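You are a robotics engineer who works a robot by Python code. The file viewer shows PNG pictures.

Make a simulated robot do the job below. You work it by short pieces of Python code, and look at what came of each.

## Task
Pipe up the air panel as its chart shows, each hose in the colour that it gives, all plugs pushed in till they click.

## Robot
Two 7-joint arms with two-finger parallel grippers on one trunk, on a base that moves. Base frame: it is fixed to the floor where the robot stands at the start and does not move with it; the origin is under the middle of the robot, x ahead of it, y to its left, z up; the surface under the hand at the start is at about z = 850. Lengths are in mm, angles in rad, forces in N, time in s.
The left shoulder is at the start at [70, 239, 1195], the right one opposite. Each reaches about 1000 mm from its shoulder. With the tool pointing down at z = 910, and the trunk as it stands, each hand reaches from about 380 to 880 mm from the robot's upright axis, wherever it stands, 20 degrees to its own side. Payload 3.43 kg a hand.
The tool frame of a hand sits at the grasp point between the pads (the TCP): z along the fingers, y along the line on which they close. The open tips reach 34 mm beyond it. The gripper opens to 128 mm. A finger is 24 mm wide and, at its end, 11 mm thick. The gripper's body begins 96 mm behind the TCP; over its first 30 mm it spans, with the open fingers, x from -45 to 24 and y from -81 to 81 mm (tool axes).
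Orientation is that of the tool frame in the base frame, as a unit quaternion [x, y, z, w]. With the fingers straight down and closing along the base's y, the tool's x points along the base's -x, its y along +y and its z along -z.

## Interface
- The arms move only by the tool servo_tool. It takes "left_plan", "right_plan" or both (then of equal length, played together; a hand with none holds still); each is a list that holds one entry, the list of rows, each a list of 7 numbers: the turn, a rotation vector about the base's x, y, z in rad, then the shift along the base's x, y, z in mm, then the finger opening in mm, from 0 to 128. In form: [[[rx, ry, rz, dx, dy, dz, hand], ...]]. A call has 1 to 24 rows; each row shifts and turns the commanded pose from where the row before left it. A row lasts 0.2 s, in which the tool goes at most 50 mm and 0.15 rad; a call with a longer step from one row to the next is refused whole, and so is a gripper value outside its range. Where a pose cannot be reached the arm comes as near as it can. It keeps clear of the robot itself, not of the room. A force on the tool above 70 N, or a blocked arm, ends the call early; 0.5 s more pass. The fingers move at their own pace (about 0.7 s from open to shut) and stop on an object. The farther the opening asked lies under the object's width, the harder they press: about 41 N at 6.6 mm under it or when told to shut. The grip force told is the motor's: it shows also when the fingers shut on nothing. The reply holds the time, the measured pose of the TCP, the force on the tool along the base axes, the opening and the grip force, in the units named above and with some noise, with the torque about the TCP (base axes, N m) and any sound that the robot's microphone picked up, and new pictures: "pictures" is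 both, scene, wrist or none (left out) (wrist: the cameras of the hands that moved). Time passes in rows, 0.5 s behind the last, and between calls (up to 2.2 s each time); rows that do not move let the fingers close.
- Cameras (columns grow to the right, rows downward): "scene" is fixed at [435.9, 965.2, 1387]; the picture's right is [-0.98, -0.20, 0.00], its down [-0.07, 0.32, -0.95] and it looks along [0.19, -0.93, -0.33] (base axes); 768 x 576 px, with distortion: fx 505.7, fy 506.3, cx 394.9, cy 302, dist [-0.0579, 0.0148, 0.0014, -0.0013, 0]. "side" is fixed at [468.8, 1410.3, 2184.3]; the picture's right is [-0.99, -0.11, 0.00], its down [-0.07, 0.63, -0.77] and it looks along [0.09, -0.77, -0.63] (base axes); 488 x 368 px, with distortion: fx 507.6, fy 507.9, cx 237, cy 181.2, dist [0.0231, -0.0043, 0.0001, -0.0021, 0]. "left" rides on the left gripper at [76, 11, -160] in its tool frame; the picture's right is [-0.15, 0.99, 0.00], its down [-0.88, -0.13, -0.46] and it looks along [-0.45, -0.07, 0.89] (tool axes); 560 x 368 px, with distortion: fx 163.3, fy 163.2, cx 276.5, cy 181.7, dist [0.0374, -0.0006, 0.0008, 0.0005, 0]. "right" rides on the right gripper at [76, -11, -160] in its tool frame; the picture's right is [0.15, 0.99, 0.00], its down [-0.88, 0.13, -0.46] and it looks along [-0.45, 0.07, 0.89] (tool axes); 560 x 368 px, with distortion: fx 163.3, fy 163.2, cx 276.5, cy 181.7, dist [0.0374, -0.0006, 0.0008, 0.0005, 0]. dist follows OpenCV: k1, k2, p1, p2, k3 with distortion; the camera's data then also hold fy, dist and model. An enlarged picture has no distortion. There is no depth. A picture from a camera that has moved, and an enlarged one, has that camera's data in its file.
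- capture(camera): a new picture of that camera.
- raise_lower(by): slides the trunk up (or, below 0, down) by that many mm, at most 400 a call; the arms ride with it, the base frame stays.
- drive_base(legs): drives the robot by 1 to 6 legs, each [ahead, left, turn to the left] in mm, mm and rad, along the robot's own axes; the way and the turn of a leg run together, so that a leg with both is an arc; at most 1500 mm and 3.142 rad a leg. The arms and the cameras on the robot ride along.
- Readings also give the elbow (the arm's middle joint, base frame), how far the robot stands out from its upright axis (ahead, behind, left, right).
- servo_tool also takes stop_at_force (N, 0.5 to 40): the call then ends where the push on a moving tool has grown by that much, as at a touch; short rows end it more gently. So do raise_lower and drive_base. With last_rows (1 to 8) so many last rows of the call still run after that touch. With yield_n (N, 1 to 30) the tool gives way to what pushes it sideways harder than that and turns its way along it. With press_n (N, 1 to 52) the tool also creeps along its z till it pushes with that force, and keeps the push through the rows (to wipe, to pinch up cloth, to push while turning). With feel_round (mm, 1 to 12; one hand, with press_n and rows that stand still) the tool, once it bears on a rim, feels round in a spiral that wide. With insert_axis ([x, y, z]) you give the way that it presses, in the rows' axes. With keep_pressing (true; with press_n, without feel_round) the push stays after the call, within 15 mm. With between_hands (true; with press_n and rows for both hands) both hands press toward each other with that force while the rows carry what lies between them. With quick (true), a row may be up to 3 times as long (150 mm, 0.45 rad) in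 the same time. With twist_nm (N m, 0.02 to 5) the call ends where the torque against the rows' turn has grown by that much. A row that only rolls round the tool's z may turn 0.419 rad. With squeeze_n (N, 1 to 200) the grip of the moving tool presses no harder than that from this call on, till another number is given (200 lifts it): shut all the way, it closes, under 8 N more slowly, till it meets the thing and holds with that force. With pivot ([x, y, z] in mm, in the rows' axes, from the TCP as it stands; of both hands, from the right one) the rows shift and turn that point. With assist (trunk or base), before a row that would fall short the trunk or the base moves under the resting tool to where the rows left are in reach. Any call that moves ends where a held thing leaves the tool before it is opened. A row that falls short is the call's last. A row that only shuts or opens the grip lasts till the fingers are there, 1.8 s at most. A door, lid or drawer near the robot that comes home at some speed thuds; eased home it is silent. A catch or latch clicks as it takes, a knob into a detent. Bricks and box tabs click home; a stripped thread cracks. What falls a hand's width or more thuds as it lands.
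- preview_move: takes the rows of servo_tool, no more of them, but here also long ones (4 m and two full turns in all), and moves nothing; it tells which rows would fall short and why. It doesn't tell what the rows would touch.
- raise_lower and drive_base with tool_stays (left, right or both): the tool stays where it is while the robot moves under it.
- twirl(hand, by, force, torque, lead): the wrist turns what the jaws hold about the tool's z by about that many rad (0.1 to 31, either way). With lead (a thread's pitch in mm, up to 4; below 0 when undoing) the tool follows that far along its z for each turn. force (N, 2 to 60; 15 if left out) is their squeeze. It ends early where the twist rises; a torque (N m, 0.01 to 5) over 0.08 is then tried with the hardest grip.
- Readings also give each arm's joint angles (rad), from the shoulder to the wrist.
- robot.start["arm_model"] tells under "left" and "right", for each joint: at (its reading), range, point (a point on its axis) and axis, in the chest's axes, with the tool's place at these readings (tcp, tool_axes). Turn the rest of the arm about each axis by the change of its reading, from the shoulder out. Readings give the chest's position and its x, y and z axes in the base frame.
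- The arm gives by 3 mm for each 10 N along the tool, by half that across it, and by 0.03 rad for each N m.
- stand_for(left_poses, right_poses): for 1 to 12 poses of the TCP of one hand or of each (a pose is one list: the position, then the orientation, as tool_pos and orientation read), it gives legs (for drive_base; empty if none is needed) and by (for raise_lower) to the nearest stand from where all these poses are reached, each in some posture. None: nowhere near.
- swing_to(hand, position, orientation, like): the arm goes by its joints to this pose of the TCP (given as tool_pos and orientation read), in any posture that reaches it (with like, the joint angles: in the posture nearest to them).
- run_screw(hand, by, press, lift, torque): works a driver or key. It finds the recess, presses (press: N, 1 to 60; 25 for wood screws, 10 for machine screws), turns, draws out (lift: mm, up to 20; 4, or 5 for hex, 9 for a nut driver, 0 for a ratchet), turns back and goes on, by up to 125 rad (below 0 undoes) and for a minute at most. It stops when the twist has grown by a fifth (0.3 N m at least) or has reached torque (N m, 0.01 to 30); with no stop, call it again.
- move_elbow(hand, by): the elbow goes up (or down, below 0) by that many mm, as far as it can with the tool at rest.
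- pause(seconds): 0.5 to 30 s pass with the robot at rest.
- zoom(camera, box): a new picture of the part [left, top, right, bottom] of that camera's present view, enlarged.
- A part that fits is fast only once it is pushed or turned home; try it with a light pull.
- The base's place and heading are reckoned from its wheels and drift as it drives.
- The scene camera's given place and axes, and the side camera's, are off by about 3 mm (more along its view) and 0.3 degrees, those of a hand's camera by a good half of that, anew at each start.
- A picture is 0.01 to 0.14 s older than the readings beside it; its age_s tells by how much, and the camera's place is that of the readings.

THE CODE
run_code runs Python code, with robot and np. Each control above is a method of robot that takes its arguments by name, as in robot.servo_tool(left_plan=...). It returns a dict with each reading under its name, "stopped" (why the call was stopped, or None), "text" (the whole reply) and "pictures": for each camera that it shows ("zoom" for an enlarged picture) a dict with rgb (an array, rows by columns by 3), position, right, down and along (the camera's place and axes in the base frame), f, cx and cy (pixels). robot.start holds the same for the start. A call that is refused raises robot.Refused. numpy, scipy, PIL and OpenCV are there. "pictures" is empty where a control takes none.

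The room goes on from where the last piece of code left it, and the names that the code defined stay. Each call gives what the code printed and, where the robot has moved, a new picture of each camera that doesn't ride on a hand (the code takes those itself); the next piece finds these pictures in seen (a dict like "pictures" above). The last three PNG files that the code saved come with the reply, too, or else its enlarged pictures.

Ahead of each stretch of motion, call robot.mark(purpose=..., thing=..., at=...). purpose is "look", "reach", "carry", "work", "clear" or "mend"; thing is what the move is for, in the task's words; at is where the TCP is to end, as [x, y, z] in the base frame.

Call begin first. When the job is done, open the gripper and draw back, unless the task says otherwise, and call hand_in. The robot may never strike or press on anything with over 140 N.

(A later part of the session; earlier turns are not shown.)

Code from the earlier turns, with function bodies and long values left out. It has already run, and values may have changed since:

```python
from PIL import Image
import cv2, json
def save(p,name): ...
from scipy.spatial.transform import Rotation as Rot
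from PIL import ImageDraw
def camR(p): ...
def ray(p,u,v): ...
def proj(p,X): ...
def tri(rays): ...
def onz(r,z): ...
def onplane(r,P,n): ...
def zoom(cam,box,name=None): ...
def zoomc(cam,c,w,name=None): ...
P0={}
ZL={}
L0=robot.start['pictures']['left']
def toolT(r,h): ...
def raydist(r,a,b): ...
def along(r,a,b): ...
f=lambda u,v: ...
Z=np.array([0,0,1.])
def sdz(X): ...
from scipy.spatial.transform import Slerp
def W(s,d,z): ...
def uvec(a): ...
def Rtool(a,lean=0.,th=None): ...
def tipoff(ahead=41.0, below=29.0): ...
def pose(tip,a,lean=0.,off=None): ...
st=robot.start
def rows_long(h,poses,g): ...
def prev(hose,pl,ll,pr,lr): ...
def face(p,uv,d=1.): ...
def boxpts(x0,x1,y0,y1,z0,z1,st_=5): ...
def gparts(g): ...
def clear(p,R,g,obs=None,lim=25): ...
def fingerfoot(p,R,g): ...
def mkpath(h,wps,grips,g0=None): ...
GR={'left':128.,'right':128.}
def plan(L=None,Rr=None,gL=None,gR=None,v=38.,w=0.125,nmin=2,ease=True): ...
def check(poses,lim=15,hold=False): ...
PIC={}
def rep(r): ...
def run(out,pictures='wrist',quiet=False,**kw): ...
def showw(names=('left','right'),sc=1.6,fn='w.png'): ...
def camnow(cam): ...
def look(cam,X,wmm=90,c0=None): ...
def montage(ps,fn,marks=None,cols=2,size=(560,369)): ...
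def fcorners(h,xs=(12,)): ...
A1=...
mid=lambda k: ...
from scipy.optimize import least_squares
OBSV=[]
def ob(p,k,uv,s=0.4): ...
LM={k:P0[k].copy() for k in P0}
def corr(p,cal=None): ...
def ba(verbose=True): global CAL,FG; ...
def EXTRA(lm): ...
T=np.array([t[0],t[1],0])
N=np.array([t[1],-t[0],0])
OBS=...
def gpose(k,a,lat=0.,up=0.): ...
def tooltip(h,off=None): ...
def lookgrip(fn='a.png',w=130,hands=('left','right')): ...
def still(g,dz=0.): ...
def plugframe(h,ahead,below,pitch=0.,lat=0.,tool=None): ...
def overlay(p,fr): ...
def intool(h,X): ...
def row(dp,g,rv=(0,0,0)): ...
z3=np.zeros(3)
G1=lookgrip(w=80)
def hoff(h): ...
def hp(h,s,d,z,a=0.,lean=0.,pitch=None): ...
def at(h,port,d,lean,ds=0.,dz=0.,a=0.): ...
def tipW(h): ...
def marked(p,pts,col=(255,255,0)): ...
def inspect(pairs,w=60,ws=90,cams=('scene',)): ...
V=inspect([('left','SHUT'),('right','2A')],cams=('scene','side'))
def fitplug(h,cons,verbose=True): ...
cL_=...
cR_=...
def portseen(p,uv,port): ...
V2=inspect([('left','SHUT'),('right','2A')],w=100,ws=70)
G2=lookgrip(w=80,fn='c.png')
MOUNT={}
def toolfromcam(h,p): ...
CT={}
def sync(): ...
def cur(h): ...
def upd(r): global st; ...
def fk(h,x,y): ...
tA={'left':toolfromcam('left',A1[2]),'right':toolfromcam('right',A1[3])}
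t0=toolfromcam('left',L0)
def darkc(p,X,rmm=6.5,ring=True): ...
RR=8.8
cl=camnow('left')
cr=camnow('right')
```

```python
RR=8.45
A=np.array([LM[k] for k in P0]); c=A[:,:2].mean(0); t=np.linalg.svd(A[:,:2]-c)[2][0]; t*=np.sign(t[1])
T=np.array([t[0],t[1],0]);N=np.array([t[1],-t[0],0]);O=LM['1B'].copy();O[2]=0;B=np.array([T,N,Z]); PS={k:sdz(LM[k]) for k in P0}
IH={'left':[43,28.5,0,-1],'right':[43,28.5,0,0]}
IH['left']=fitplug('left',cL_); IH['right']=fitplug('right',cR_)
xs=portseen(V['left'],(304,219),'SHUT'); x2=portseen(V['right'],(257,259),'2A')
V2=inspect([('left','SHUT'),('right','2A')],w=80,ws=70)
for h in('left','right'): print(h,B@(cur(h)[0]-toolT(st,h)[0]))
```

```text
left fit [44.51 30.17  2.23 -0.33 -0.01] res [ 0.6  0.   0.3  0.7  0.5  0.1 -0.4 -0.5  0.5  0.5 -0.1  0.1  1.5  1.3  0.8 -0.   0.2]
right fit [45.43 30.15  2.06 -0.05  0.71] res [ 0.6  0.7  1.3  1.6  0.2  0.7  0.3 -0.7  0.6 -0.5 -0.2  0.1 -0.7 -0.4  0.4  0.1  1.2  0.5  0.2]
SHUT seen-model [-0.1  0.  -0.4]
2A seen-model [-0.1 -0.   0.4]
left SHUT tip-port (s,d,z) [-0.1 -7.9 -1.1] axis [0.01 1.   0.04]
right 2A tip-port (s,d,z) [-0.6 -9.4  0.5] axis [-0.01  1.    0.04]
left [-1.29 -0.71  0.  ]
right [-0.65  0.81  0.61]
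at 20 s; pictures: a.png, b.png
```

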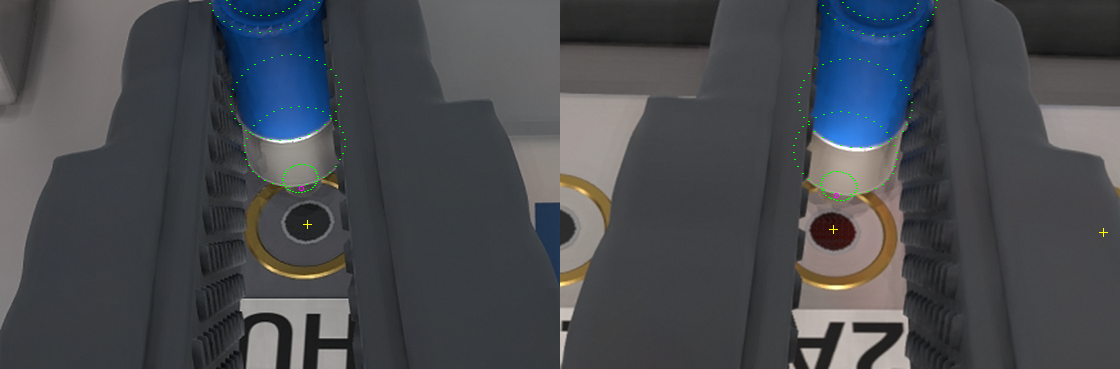

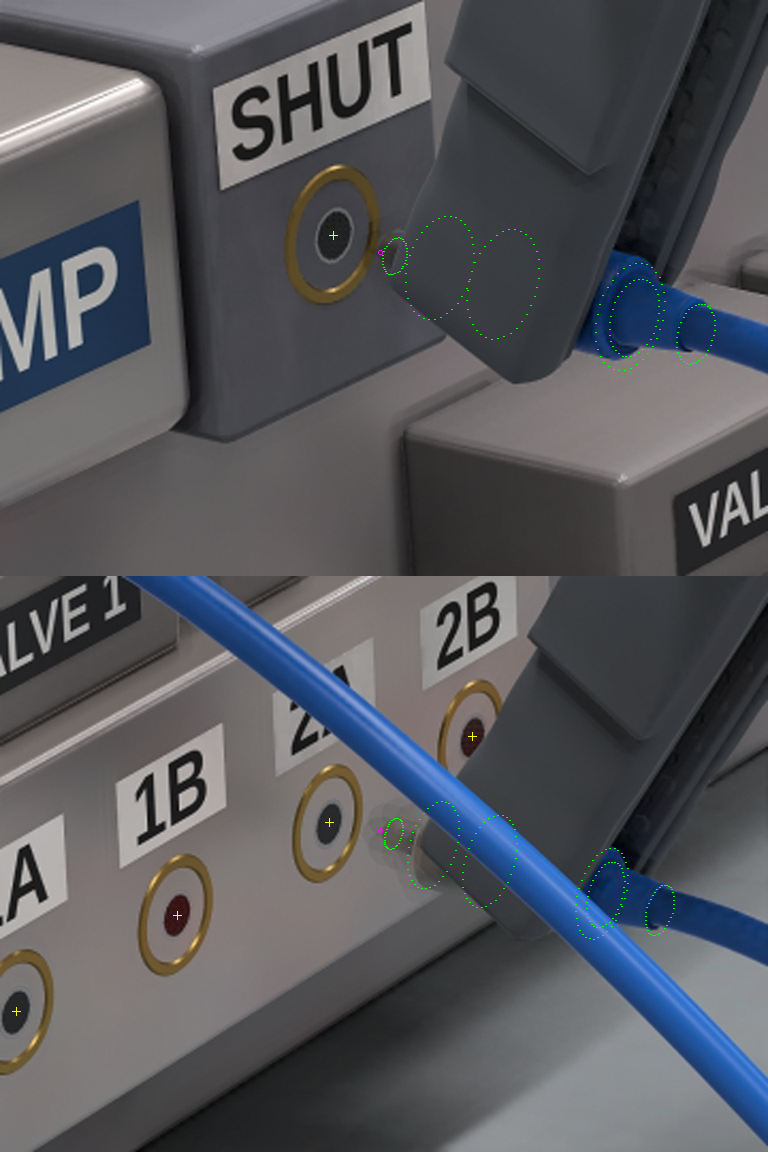

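```python
def tipoffset(h,port): return B@(tipW(h)-LM[port])
def rows_to(h,port,d,n,lean,corr_sz=(0,0),frac=0.5):
    """rows: line up during the first part, and advance to depth d"""
    p,R=cur(h); q,Q=at(h,port,d,lean,*corr_sz); t0=tipW(h); t1=q+Q@hoff(h); dv=B@(t1-t0)
    rv=Rot.from_matrix(Q@R.T).as_rotvec(); rows=[]; pp,RP=p,R; m=max(1,int(round(n*frac)))
    for i in range(1,n+1):
        f=min(1,i/m); Ri=Rot.from_rotvec(rv*f).as_matrix()@R
        ti=t0+T*dv[0]*f+Z*dv[2]*f+N*dv[1]*i/n; pi=ti-Ri@hoff(h)
        rows.append(row(pi-pp,0,Rot.from_matrix(Ri@RP.T).as_rotvec())); pp,RP=pi,Ri
    return rows
IH['right'][2]=1.5; IH['left'][2]=1.2
robot.mark(purpose='work',thing='blue plug into port 2A',at=[float(x) for x in at('right','2A',10,-8)[0]])
r=run({'right':rows_to('right','2A',9,8,-8,(0,0.3),0.4)},stop_at_force=6)
print(tipoffset('right','2A'),r['right_ft_torque'])
V=inspect([('right','2A')],w=80,ws=70)
```

```text
left tcp sdz [ 127.2  -51.3 1078.2] F(s,d,z) [-0.2 -0.7 -1.2] gap 12.5 grip 41.4 elbow [432.0, 439.3, 1315.9]
right tcp sdz [-43.9 -41.1 954.2] F(s,d,z) [ 0.4  0.9 -1.3] gap 12.1 grip 40.9 elbow [485.5, -318.4, 1276.6]
stopped: stopped in row 8 (right hand): the force on the tool changed by as much as was asked; the commanded pose now lies on the row's line, as far along as the tool got | clock 22.4
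  > right joints allow a turn about the tool's z of: [5.061, -1.745]
  > stopped in row 8 (right hand): the force on the tool changed by as much as was asked; the commanded pose now lies on the row's line, as far along as the tool got
[ 1.19  4.73 -2.1 ] [0.02, 0.0, 0.02]
right 2A tip-port (s,d,z) [ 1.2  4.7 -2.1] axis [ 0.  1. -0.]
at 22 s; pictures: scene, side, a.png, b.png
```

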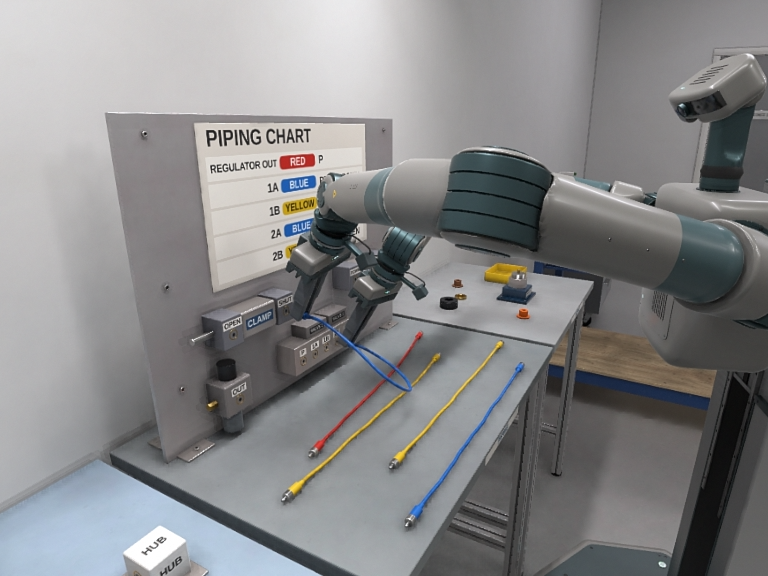

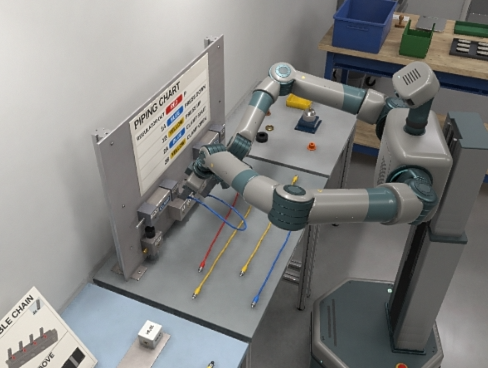

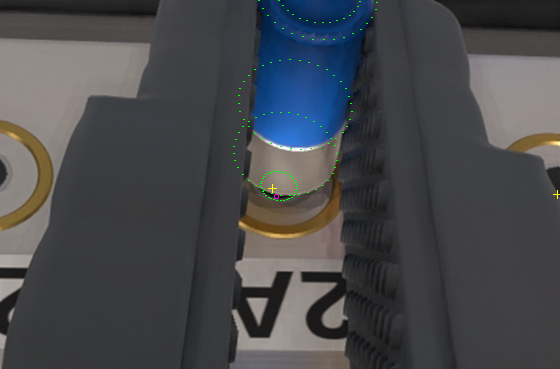

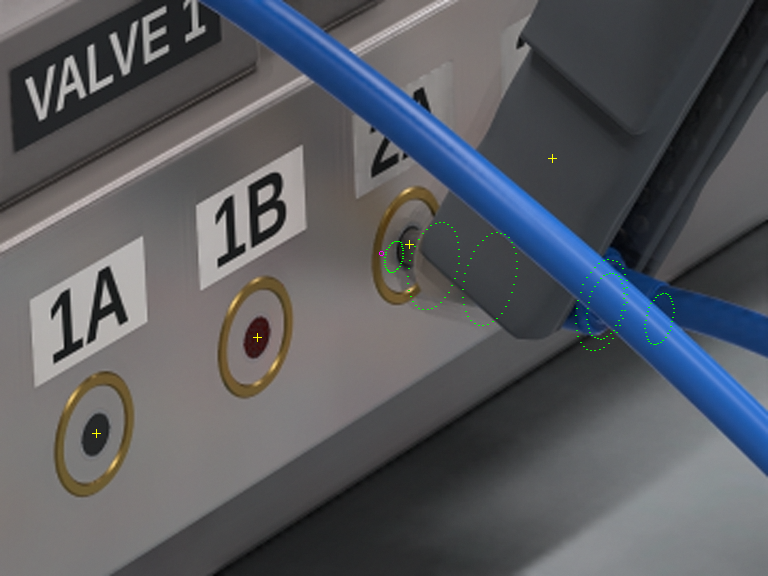

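```python
r=run({'right':[row(z3,0)]*6},press_n=22,insert_axis=[float(x) for x in N])
print(tipoffset('right','2A'),r['right_ft_torque'],[k for k in r if not k.startswith(('left','right'))])
V=inspect([('right','2A')],w=80,ws=70)
```

```text
left tcp sdz [ 126.5  -53.9 1079.2] F(s,d,z) [ 0.7 -0.4 -0.3] gap 12.5 grip 41.1 elbow [430.4, 436.9, 1314.3]
right tcp sdz [-43.7 -34.3 955.4] F(s,d,z) [ -2.8 -19.1   2.2] gap 12.1 grip 41.2 elbow [485.7, -319.3, 1274.7]
stopped: None | clock 24.0
  > right joints allow a turn about the tool's z of: [5.061, -1.571]
  > heard: snap
[ 0.54 10.73 -2.2 ] [0.05, 0.41, -0.01] ['stopped', 'text', 'clock', 'trunk travel left (down, up)', 'robot x, y, heading', 'stands out', 'chest position', 'chest axes', 'heard', 'pictures']
right 2A tip-port (s,d,z) [ 0.5 10.7 -2.2] axis [ 0.    1.   -0.02]
at 24 s; pictures: scene, side, a.png, b.png
```

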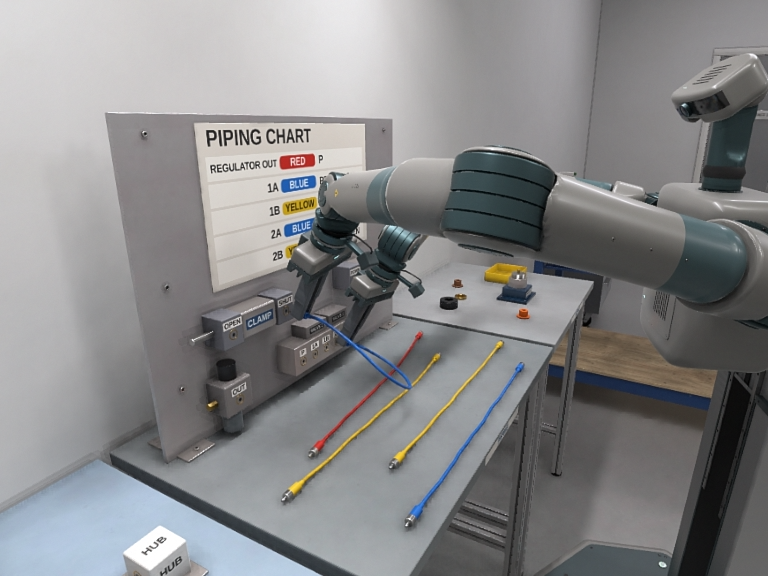

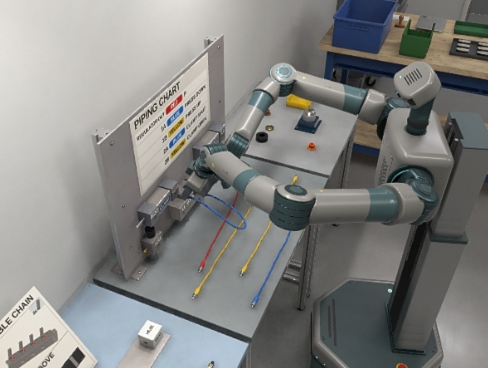

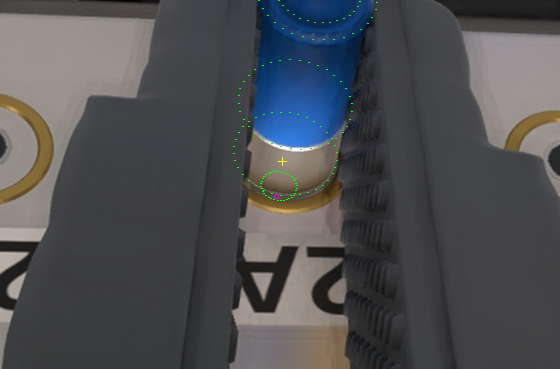

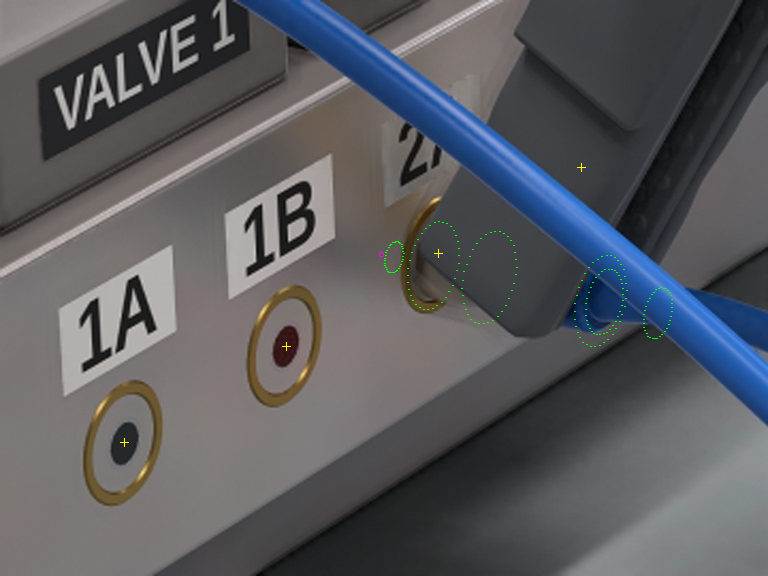

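```python
robot.mark(purpose='work',thing='light pull on the blue plug in 2A',at=[float(x) for x in cur('right')[0]-N*3])
r=run({'right':[row(-N*1.0,0)]*3+[row(z3,0)]*2})
print(tipoffset('right','2A'),r['right_ft_torque'])
```

```text
left tcp sdz [ 127.9  -54.  1079.1] F(s,d,z) [-0.2 -0.4 -0.7] gap 12.5 grip 41.3 elbow [431.3, 436.6, 1316.9]
right tcp sdz [-43.7 -34.6 955.3] F(s,d,z) [ -0.5 -12.9   1.2] gap 12.1 grip 41.9 elbow [485.7, -319.3, 1274.7]
stopped: None | clock 25.0
  > right joints allow a turn about the tool's z of: [5.061, -1.571]
[ 1.06 10.05 -2.03] [0.05, 0.3, -0.01]
at 25 s; pictures: scene, side
```

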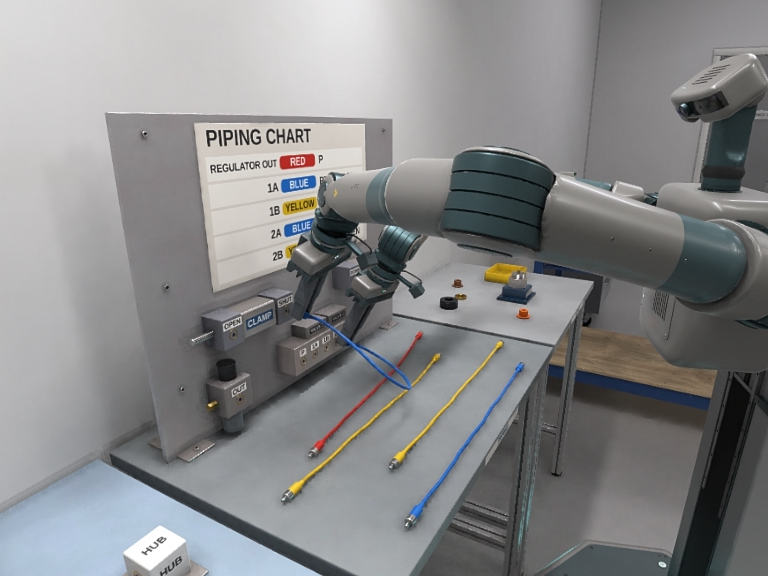

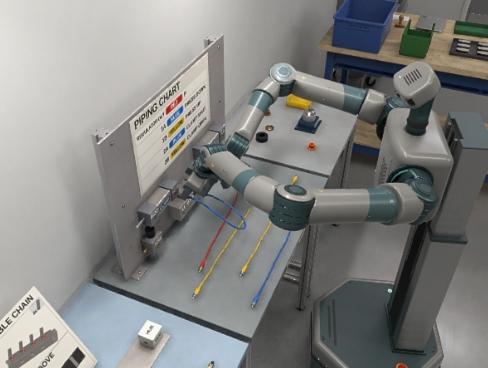

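```python
r=run({'right':[row(-N*1.5,0)]*4+[row(z3,0)]*2})
print(tipoffset('right','2A'),r['right_ft_torque'])
```

```text
left tcp sdz [ 127.   -52.6 1078.9] F(s,d,z) [-0.2 -0.4 -1.2] gap 12.5 grip 40.7 elbow [431.7, 440.0, 1313.3]
right tcp sdz [-43.8 -35.  953.6] F(s,d,z) [ 1.  -1.7 -0.5] gap 12.1 grip 41.2 elbow [483.4, -322.0, 1274.6]
stopped: None | clock 26.3
  > right joints allow a turn about the tool's z of: [5.061, -1.745]
[-0.26 10.1  -0.81] [0.05, 0.05, 0.01]
at 26 s; pictures: scene, side
```

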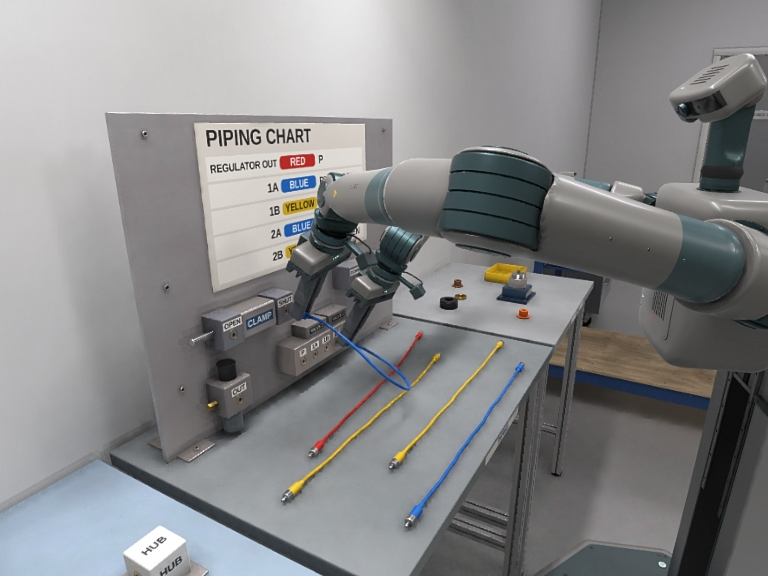

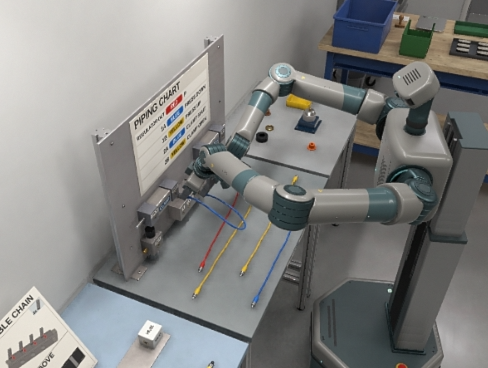

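```python
r=run({'right':[row(-N*1.6,0)]*2+[row(z3,0)]*2})
o=tipoffset('right','2A'); print(o)
if o[1]>9 and (B@np.array(r['right_ft_force']))[1]>2:
    IH['left'][1]-=0.6
    print('left before',tipoffset('left','SHUT'))
    robot.mark(purpose='work',thing='blue plug into port CLAMP SHUT',at=[float(x) for x in at('left','SHUT',10,8)[0]])
    r=run({'left':rows_to('left','SHUT',6,6,8,(0,0),0.4)},stop_at_force=6)
    print(tipoffset('left','SHUT'))
    V=inspect([('left','SHUT')],w=80,ws=70)
```

```text
left tcp sdz [ 126.8  -52.2 1078.6] F(s,d,z) [ 0.   0.  -0.8] gap 12.5 grip 41.0 elbow [431.7, 440.0, 1313.3]
right tcp sdz [-43.8 -35.3 953.3] F(s,d,z) [-0.2  3.8 -0.6] gap 12.1 grip 41.2 elbow [483.8, -322.3, 1275.9]
stopped: None | clock 27.2
  > right joints allow a turn about the tool's z of: [5.061, -1.745]
[ 0.9   9.68 -1.01]
left before [-0.17 -7.56 -0.56]
left tcp sdz [ 126.8  -40.1 1080.2] F(s,d,z) [-1.4 -5.1  0.2] gap 12.5 grip 40.9 elbow [441.4, 423.6, 1312.5]
right tcp sdz [-43.8 -35.4 953.3] F(s,d,z) [ 1.   5.1 -1.6] gap 12.1 grip 41.2 elbow [486.1, -320.4, 1275.3]
stopped: None | clock 28.8
  > left joints allow a turn about the tool's z of: [3.665, -2.618]
[-0.63  2.79 -0.33]
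left SHUT tip-port (s,d,z) [-0.6  2.8 -0.3] axis [-0.  1. -0.]
at 29 s; pictures: scene, side, a.png, b.png
```

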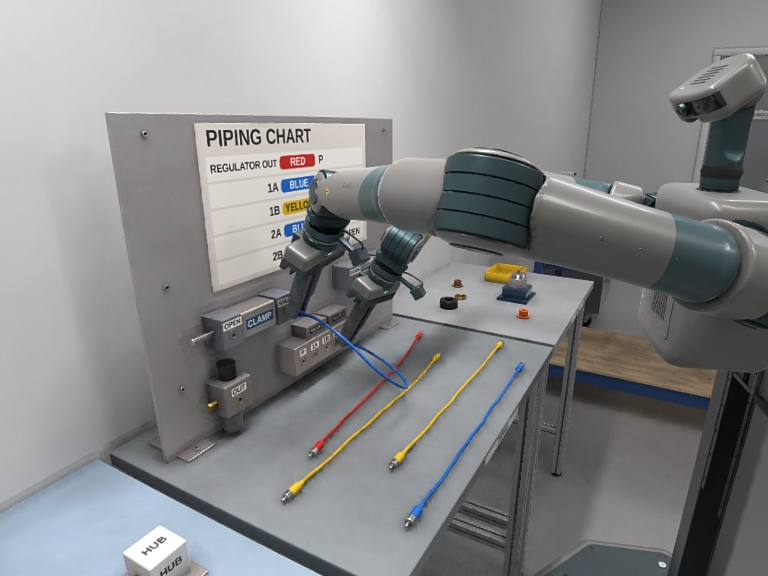

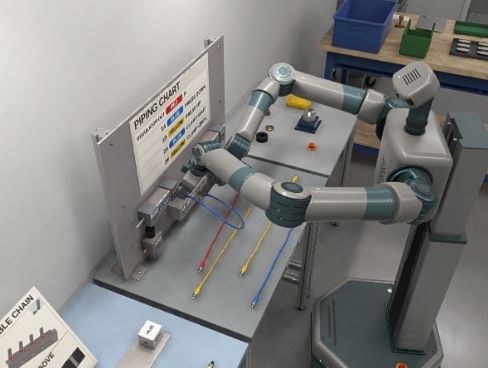

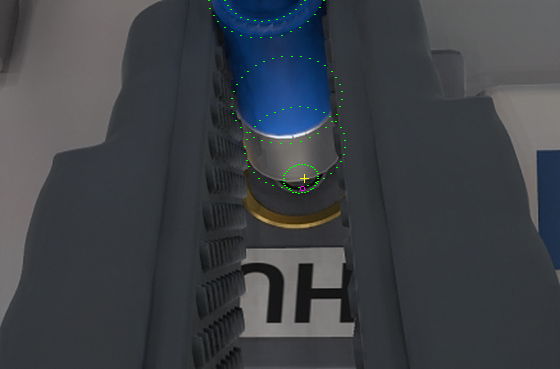

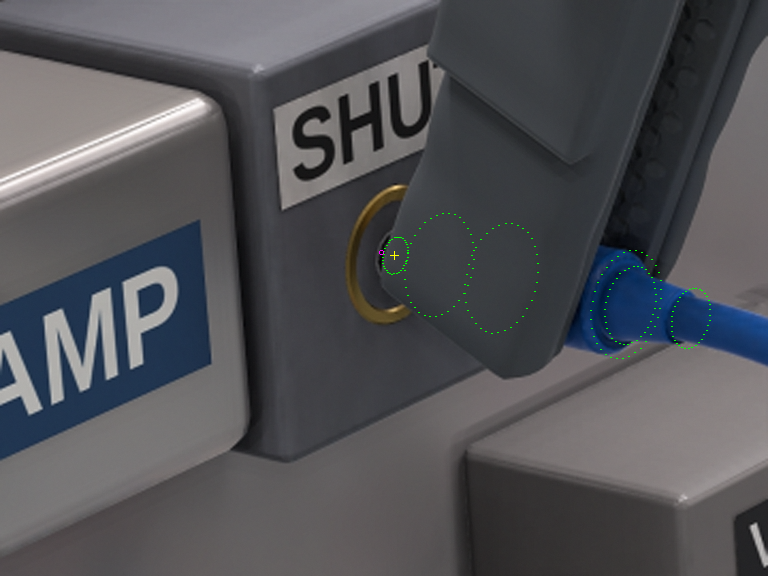

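```python
def Fs(h): return B@np.array(st[h+'_ft_force'])
def press(h,port,F=22,n=6):
    r=run({h:[row(z3,0)]*n},press_n=F,insert_axis=[float(x) for x in N],quiet=True)
    o=tipoffset(h,port); print('press',h,port,'heard',r.get('heard'),'stopped',r['stopped'],'off',o.round(1),'F',Fs(h).round(1))
    return bool(r.get('heard')) and 'snap' in str(r.get('heard')),o
def pull(h,port,F=4.5,k=1.9):
    dist=(F-Fs(h)[1])/k; o0=tipoffset(h,port)
    robot.mark(purpose='work',thing='light pull on the plug in '+port,at=[float(x) for x in cur(h)[0]])
    r=run({h:[row(-N*dist*f,0) for f in (0.4,0.3,0.2,0.1)]+[row(z3,0)]*2},quiet=True)
    o=tipoffset(h,port); print('pull',h,port,round(dist,1),'heard',r.get('heard'),'off',o.round(1),'F',Fs(h).round(1))
    return o[1]>o0[1]-2 and Fs(h)[1]>2
ok,o=press('left','SHUT')
if ok: print(pull('left','SHUT'))
V=inspect([('left','SHUT'),('right','2A')],w=80,ws=70)
```

```text
press left SHUT heard snap stopped None off [-0.   9.6 -0.8] F [ -2.8 -11.7   0.1]
pull left SHUT 8.5 heard None off [-1.1 10.   0.9] F [-0.2  9.5 -1. ]
True
left SHUT tip-port (s,d,z) [-1.1 10.   0.9] axis [-0.    1.    0.01]
right 2A tip-port (s,d,z) [ 0.9  9.7 -1. ] axis [0. 1. 0.]
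at 32 s; pictures: scene, side, a.png, b.png
```

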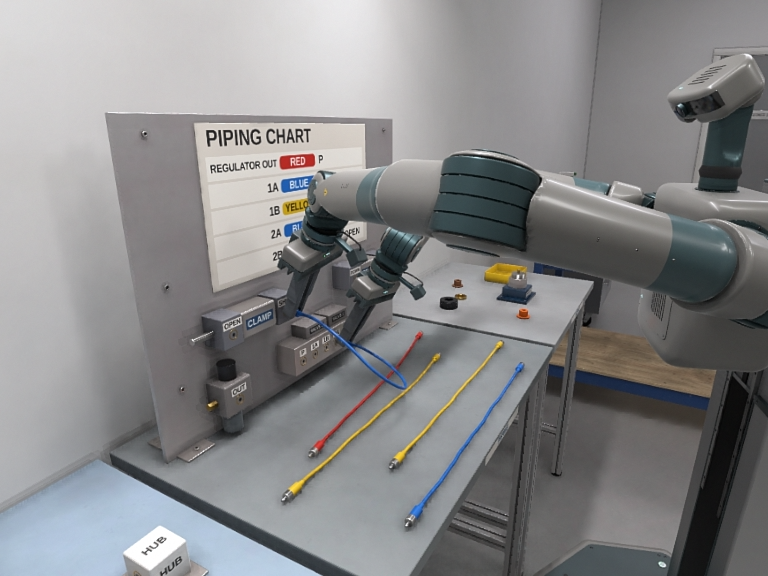

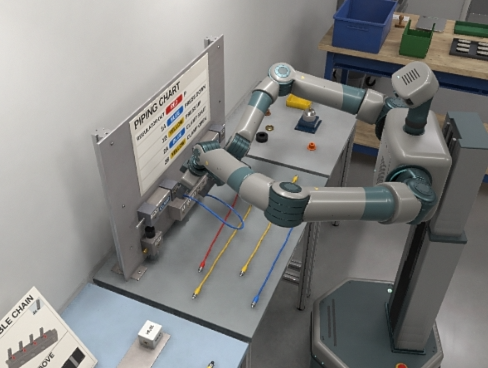

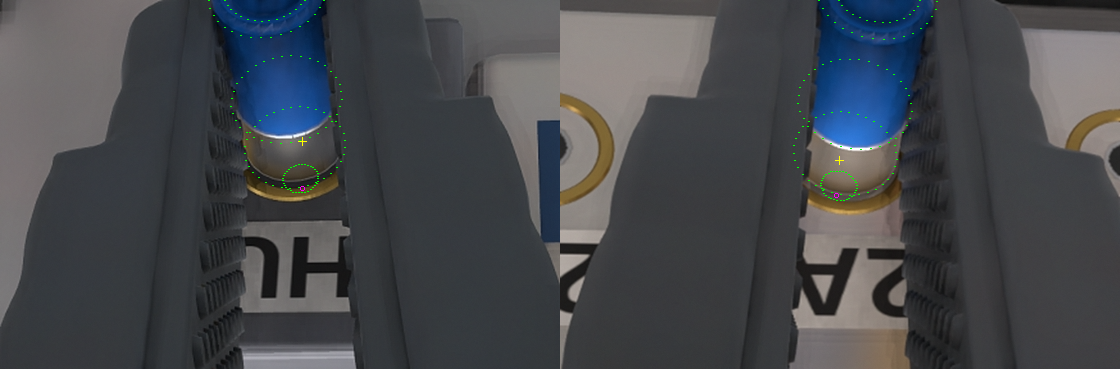

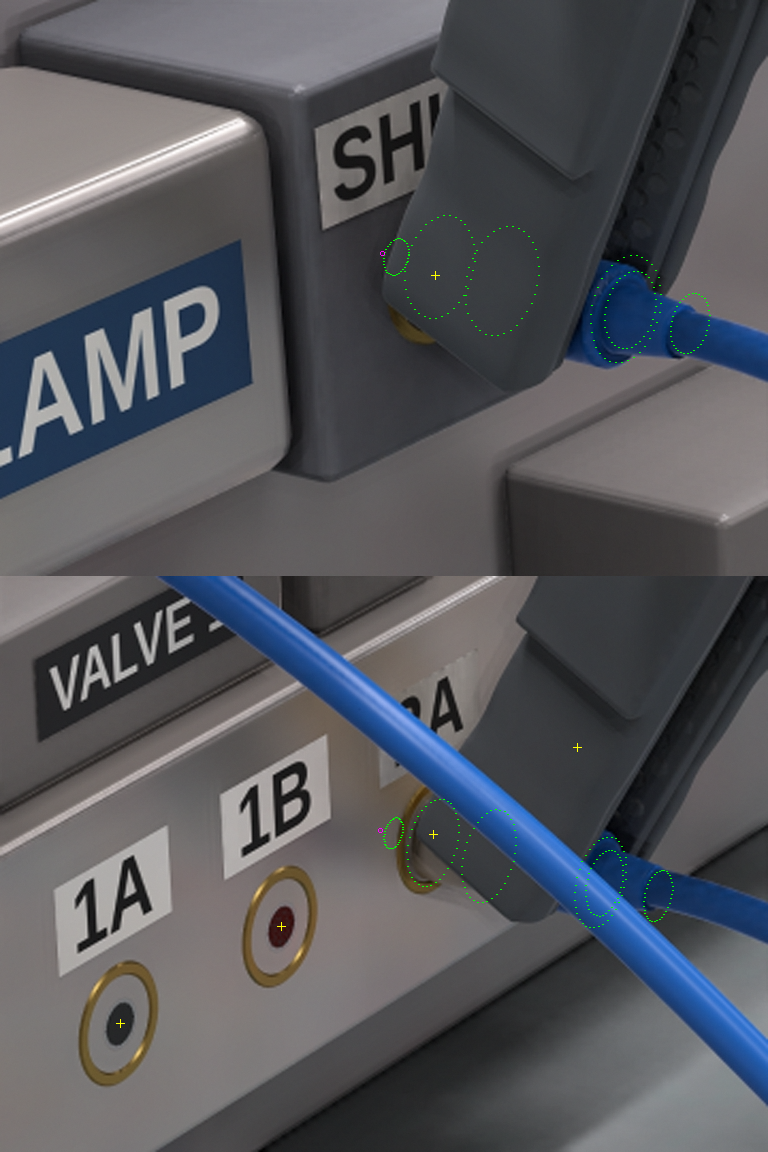

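```python
from scipy.interpolate import CubicSpline
from scipy import ndimage as ndi
def colmask(rgb,col):
    hsv=cv2.cvtColor(rgb.astype(np.uint8),cv2.COLOR_RGB2HSV); H,S,Vv=hsv[...,0],hsv[...,1],hsv[...,2]
    if col=='b': return (H>100)&(H<118)&(S>150)&(Vv>70)
    if col=='y': return (H>19)&(H<32)&(S>160)&(Vv>110)
    if col=='r': return ((H<8)|(H>172))&(S>150)&(Vv>80)
def full(cam):
    p=robot.capture(camera=cam)['pictures'][cam]; p['cam']=cam
    if cam in('left','right'): p['tool']=toolfromcam(cam,p)
    return p
def views():
    a=zoom('scene',[180,260,540,530]); a['cam']='scene'
    b=zoom('side',[130,140,330,291]); b['cam']='side'
    return [a,b,full('left'),full('right')]
def tracehose(pa,pb,col,vs,init=None,dmax=-235,zap=905):
    a,b=PS[pa],PS[pb]
    e0=np.array([a[0],-42,a[2]]); e1=np.array([b[0],-42,b[2]]); tk=np.linspace(0,1,9)
    if init is None:
        f=(1-np.cos(np.pi*tk))/2; sn=np.sin(np.pi*tk)
        init=np.c_[e0[0]+(e1[0]-e0[0])*f,-42+(dmax+42)*sn**0.9,(e0[2]+(e1[2]-e0[2])*f)*(1-sn**2)+zap*sn**2][1:-1]
    DT=[ndi.distance_transform_edt(~colmask(p['rgb'],col)) for p in vs]; Q=[corr(p) for p in vs]; tt=np.linspace(0,1,60)
    def curve(x): return CubicSpline(tk,np.vstack([e0,x.reshape(-1,3),e1]),bc_type=((1,[0,-495,0]),(1,[0,495,0])))(tt)
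    def res(x):
        C=curve(x); X=C@B+O; r=[]
        for q,d in zip(Q,DT):
            dep=(X-q['position'])@q['along']; uv=proj(q,X); ok=(dep>25)&(uv[:,0]>0)&(uv[:,1]>0)&(uv[:,0]<d.shape[1]-1)&(uv[:,1]<d.shape[0]-1)
            r.append(np.where(ok,ndi.map_coordinates(d,[uv[:,1],uv[:,0]],order=1,mode='nearest')*dep/q['f'],0))
        sl=np.linalg.norm(np.diff(C,axis=0),axis=1); r.append((sl-495/59)*2); r.append(np.diff(C,3,axis=0).ravel()*6)
        return np.concatenate(r)
    s=least_squares(res,np.ravel(init),loss='cauchy',f_scale=8); s=least_squares(res,s.x,loss='cauchy',f_scale=2)
    return curve(s.x),s.x
def drawcurves(p,Cs):
    q=corr(p); im=Image.fromarray(p['rgb']).convert('RGB'); d=ImageDraw.Draw(im)
    for C in Cs:
        X=C@B+O; X=X[(X-q['position'])@q['along']>25]
        for u,v in np.atleast_2d(proj(q,X)): d.ellipse([u-1,v-1,u+1,v+1],fill=(0,255,0))
    q=dict(p); q['rgb']=np.array(im); return q
vs=views(); HOSE={}
HOSE['C'],xC=tracehose('SHUT','2A','b',vs)
print(HOSE['C'][::4].round(0))
montage([drawcurves(p,[HOSE['C']]) for p in vs],'a.png',size=(768,576))
```

```text
[[ 122.  -42. 1049.]
 [ 123.  -75. 1044.]
 [ 125. -105. 1030.]
 [ 125. -134. 1013.]
 [ 122. -161.  993.]
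 [ 115. -186.  971.]
 [ 101. -205.  948.]
 [  80. -217.  926.]
 [  52. -219.  907.]
 [  23. -209.  895.]
 [  -3. -190.  891.]
 [ -23. -163.  894.]
 [ -34. -132.  901.]
 [ -39. -100.  912.]
 [ -40.  -67.  921.]]
at 32 s; pictures: a.png
```

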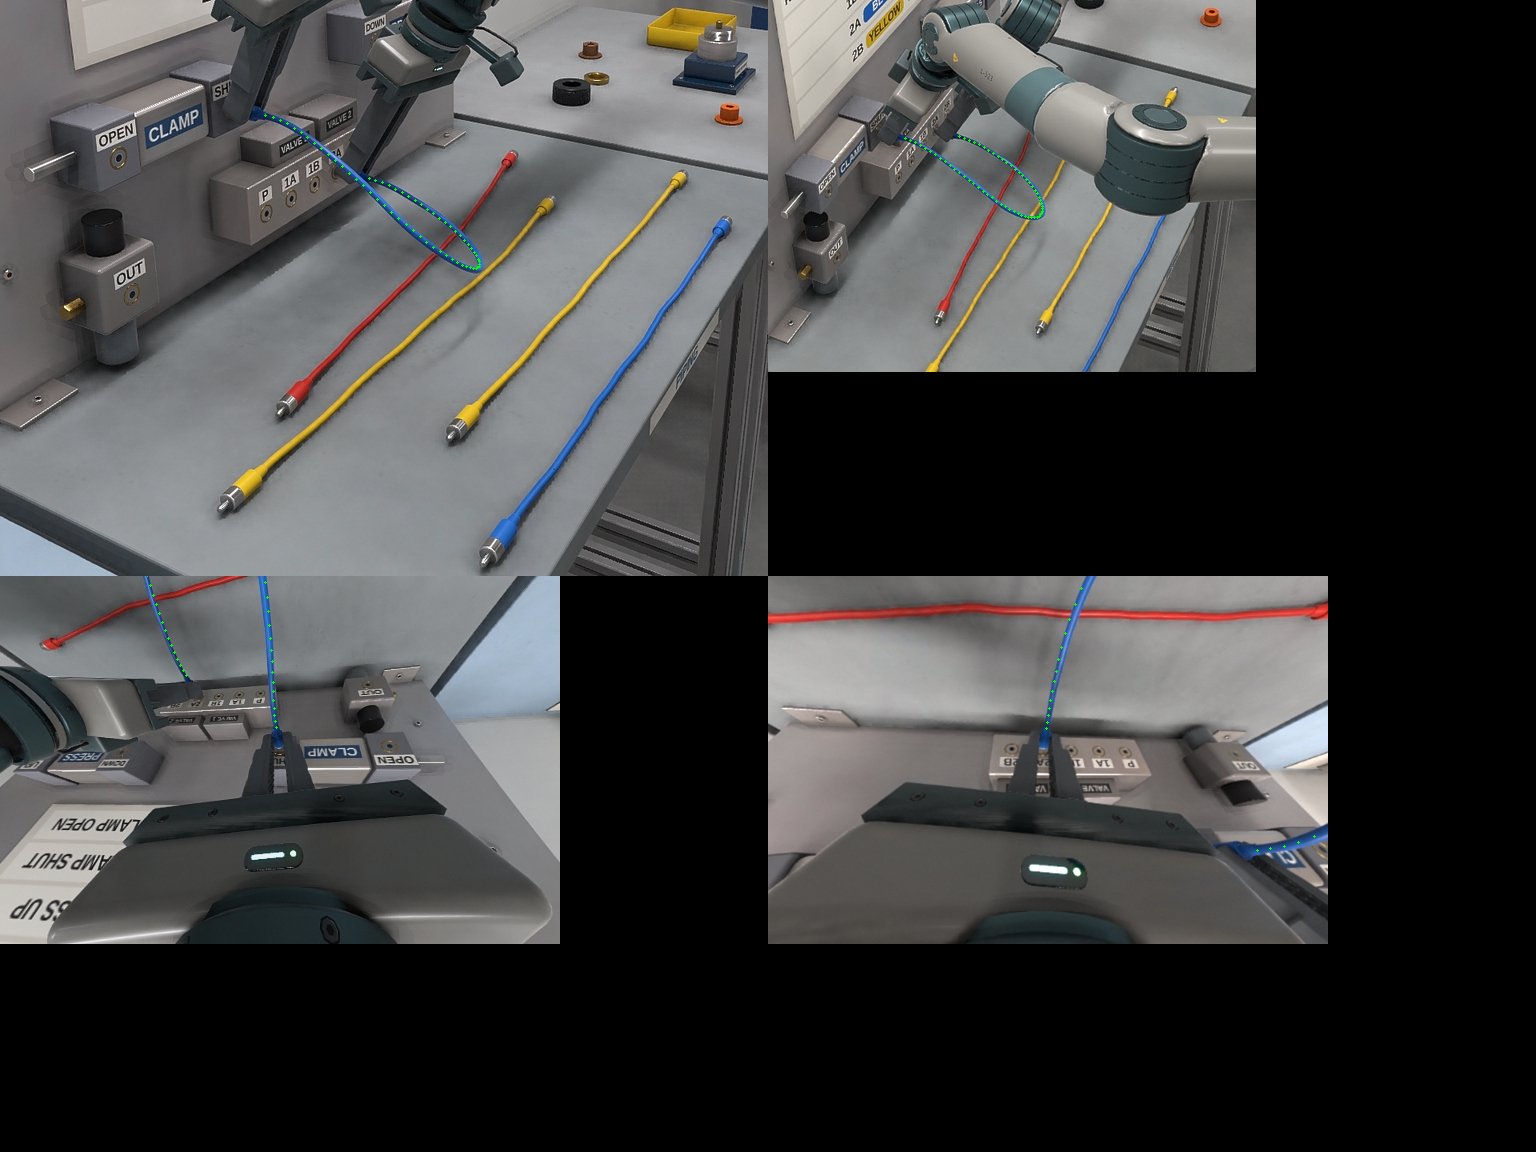

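```python
from scipy.spatial import cKDTree
ZP=855.9
def cyl(r,z0,z1,st_=5):
    c=boxpts(-r,r,-r,r,z0,z1,st_); return c[np.hypot(c[:,0],c[:,1])<=r]
_GP={}
def gparts(g,h='left'):
    key=(round(g),h)
    if key in _GP: return _GP[key]
    hh=g/2; P={}; sg=1 if h=='left' else -1
    P['fing']=np.vstack([boxpts(-12,12,s*hh,s*(hh+11),-8,34,4) for s in (1,-1)]+[boxpts(-12,12,s*hh,s*(hh+17),-110,-8,4) for s in (1,-1)])
    P['body']=np.vstack([boxpts(-24,24,-64,64,-145,-96),boxpts(-45,-20,-45,45,-135,-96)])
    P['flange']=cyl(35,-200,-145); P['wrist']=boxpts(-45,45,-50,50,-285,-195,7)
    P['cam']=np.vstack([boxpts(64,100,sg*11-15,sg*11+15,-188,-155),boxpts(30,75,sg*7-7,sg*7+7,-185,-162)])
    _GP[key]=P; return P
def plugpts(port): a=PS[port]; return np.array([[a[0],-d,a[2]] for d in range(0,33,4)])
DONE=['SHUT','2A']
def dense(C): return np.array([np.interp(np.linspace(0,len(C)-1,160),np.arange(len(C)),C[:,i]) for i in range(3)]).T
def clear(p,R,g,obs=None,lim=25,h='left',hlim=None):
    obs=OBS if obs is None else obs; out=[]; hlim=lim if hlim is None else hlim
    for nm,pts in gparts(g,h).items():
        X=(p+pts@R.T-O)@B.T
        for k,b in obs.items():
            lo=np.array(b[0::2]);hi=np.array(b[1::2])
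            if (X.min(0)>hi+lim).any() or (X.max(0)<lo-lim).any(): continue
            dd=np.maximum(lo-X,X-hi); d=np.where((dd<0).all(1),dd.max(1),np.linalg.norm(np.maximum(dd,0),axis=1)).min()
            if d<lim: out.append((nm,k,round(float(d),1)))
        tr=cKDTree(X)
        for k,C in HOSE.items():
            d=tr.query(dense(C))[0].min()-3
            if d<hlim: out.append((nm,'hose'+k,round(float(d),1)))
        for k in DONE:
            d=tr.query(plugpts(k))[0].min()-7.4
            if d<hlim: out.append((nm,'plug'+k,round(float(d),1)))
    return out
def check(poses,lim=15,hlim=None):
    for h,ps in poses.items():
        for i,(p,R,g) in enumerate(ps):
            c=clear(p,R,max(g,15),lim=lim,h=h,hlim=hlim)
            if c: print(h,i,sdz(p).round(0),c)
def grasp(k,a=None,th=30,up=0.,lat=0.,extra=0.):
    tp,bt=LM[k+'t'],LM[k+'b']; ax=(tp-bt); ax[2]=0; ax/=np.linalg.norm(ax)
    Q=(tp+bt)/2+ax*(25.6-30); Q[2]=ZP+up
    if a is None: a=np.degrees(np.arctan2(ax@T,ax@N))
    R=Rtool(a,0,th); t_=np.radians(th); ahead=34*np.sin(t_)+12*np.cos(t_)+15.5+extra; below=34*np.cos(t_)+12*np.sin(t_)-6.2
    return Q+(30-ahead)*uvec(a)+below*Z+lat*R[:,1],R
for th in(30,22,15):
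    for a in(97,85,75):
        q=grasp('rL',a,th); print(th,a,clear(*q,30,lim=20))
print(clear(*grasp('rR'),30,h='right'))
for ln in(-15,-20,-25): print(ln,clear(*at('right','P',10,ln),28,h='right'))
y1=[]
```

```text
30 97 [('body', 'hoseC', -1.5), ('flange', 'hoseC', -1.4), ('wrist', 'hoseC', 6.7), ('cam', 'hoseC', 10.3)]
30 85 [('body', 'hoseC', -1.3), ('flange', 'hoseC', -1.8), ('cam', 'hoseC', 13.6)]
30 75 [('body', 'hoseC', -1.5), ('flange', 'hoseC', -1.9)]
22 97 [('body', 'hoseC', 17.6), ('flange', 'hoseC', 4.6), ('wrist', 'hoseC', 8.8), ('cam', 'hoseC', 3.6)]
22 85 [('body', 'hoseC', 15.6), ('flange', 'hoseC', 9.6), ('cam', 'hoseC', 15.5)]
22 75 [('body', 'hoseC', 9.8), ('flange', 'hoseC', 14.7)]
15 97 [('cam', 'hoseC', -0.2)]
15 85 [('cam', 'hoseC', 12.2)]
15 75 []
[('body', 'press', 24.6)]
-15 [('fing', 'man', 7.8), ('body', 'hoseC', 9.4)]
-20 [('fing', 'man', 7.8), ('body', 'hoseC', 19.3)]
-25 [('fing', 'man', 7.8)]
at 32 s; pictures: none, as the robot has not moved
```

```python
def back(h,dz=45,up=0.):
    p,R=cur(h); return p-R[:,2]*dz+Z*up,R
def blend(q1,q2,f,off=(0,0,0)):
    R=Slerp([0,1],Rot.from_matrix([q1[1],q2[1]]))(f).as_matrix(); return q1[0]*(1-f)+q2[0]*f+np.array(off,float)@B,R
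def shift(q,off): return q[0]+np.array(off,float)@B,q[1]
def cat(*outs): return {h:sum([o[h] for o in outs],[]) for h in outs[0]}
def previewok(out):
    n=len(list(out.values())[0]); k=int(np.ceil(n/24))
    def merge(rows):
        o=[]
        for i in range(0,len(rows),k):
            R=Rot.identity(); dp=np.zeros(3)
            for x in rows[i:i+k]: R=Rot.from_rotvec(x[:3])*R; dp+=x[3:6]
            o.append(row(dp,rows[i][6],R.as_rotvec()))
        return o
    pv=robot.preview_move(**{h+'_plan':[merge(rows)] for h,rows in out.items()}); print(pv['text']); return 'every row is in reach' in pv['text']
preL=shift(grasp('rL',85,21,up=38),(6,0,0)); preR=grasp('rR',up=38)
bL,bR=back('left',35,10),back('right',45,5)
GR['left']=GR['right']=28.
o1={h:[row(z3,28)]*2 for h in('left','right')}
o2,ps=plan([bL,blend(bL,preL,0.7,(25,-25,40)),preL],[bR,blend(bR,preR,0.55,(0,-30,35)),preR],[28,30,30],[28,30,30]); print(len(o2['left'])); check(ps,15,8)
out=cat(o1,o2); ok=previewok(out)
```

```text
17
left 0 [ 127.  -41. 1101.] [('fing', 'clamp', 13.9)]
every row is in reach
at 32 s; pictures: scene, side
```

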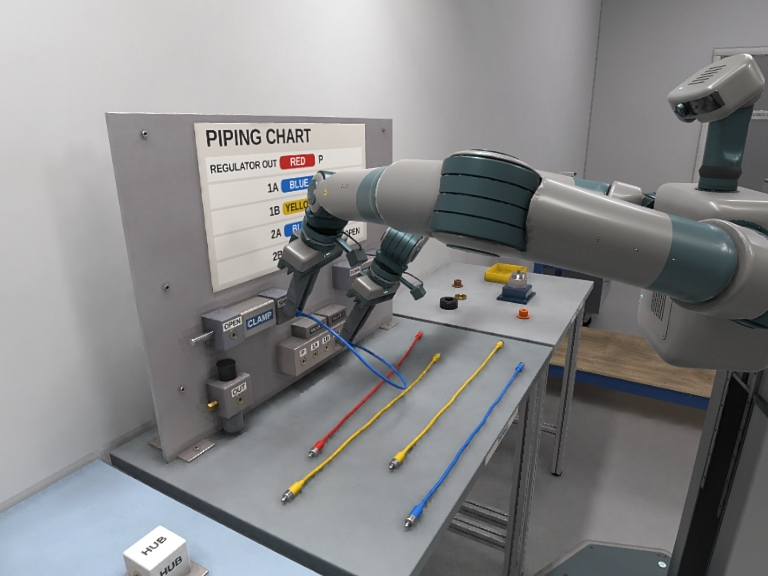

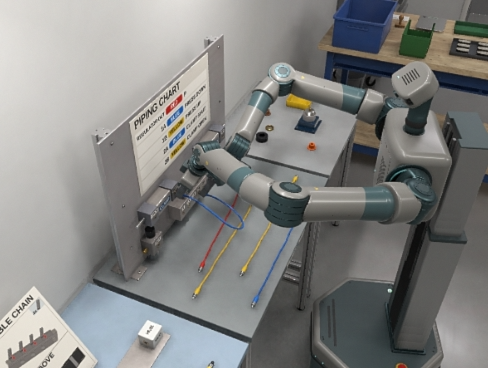

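```python
def release(thing,bL,bR,g=28):
    robot.mark(purpose='clear',thing=thing,at=[float(x) for x in bL[0]])
    GR['left']=GR['right']=float(g)
    o1={h:[row(z3,g)]*2 for h in('left','right')}
    o2,ps=plan([bL],[bR],g,g,v=25,ease=False)
    return run(cat(o1,o2),pictures='none',quiet=True)
r=release('blue hose',bL,bR); print(r['stopped'],r.get('heard'))
robot.mark(purpose='reach',thing='red hose, both plugs',at=[float(x) for x in preL[0]])
out,ps=plan([blend(bL,preL,0.7,(25,-25,40)),preL],[blend(bR,preR,0.55,(0,-30,35)),preR],[30,30],[30,30]); check(ps,15,8)
r=run(out)
def plugview(pairs,w=110):
    ps=[look(h,(LM[k+'t']+LM[k+'b'])/2,w) for h,k in pairs]; ov=[]
    for p,(h,k) in zip(ps,pairs):
        ax=LM[k+'t']-LM[k+'b']; ax/=np.linalg.norm(ax); tip=LM[k+'t']+ax*0.6; ov.append(overlay(p,(tip,ax,Z,np.cross(Z,ax))))
    montage(ov,'a.png',cols=len(ov)); return ps
PV=plugview([('left','rL'),('right','rR')])
```

```text
None None
left tcp sdz [ 228.8 -146.7  926.3] F(s,d,z) [0.  0.  0.6] gap 29.4 grip 0.1 elbow [458.1, 396.9, 1283.4]
right tcp sdz [-289.3  -80.8  922.9] F(s,d,z) [0.6 0.3 0.2] gap 29.1 grip 0.0 elbow [462.4, -394.0, 1272.7]
stopped: None | clock 39.5
  > left joints allow a turn about the tool's z of: [5.061, -0.698]
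  > right joints allow a turn about the tool's z of: [3.316, -2.618]
at 40 s; pictures: scene, side, a.png
```

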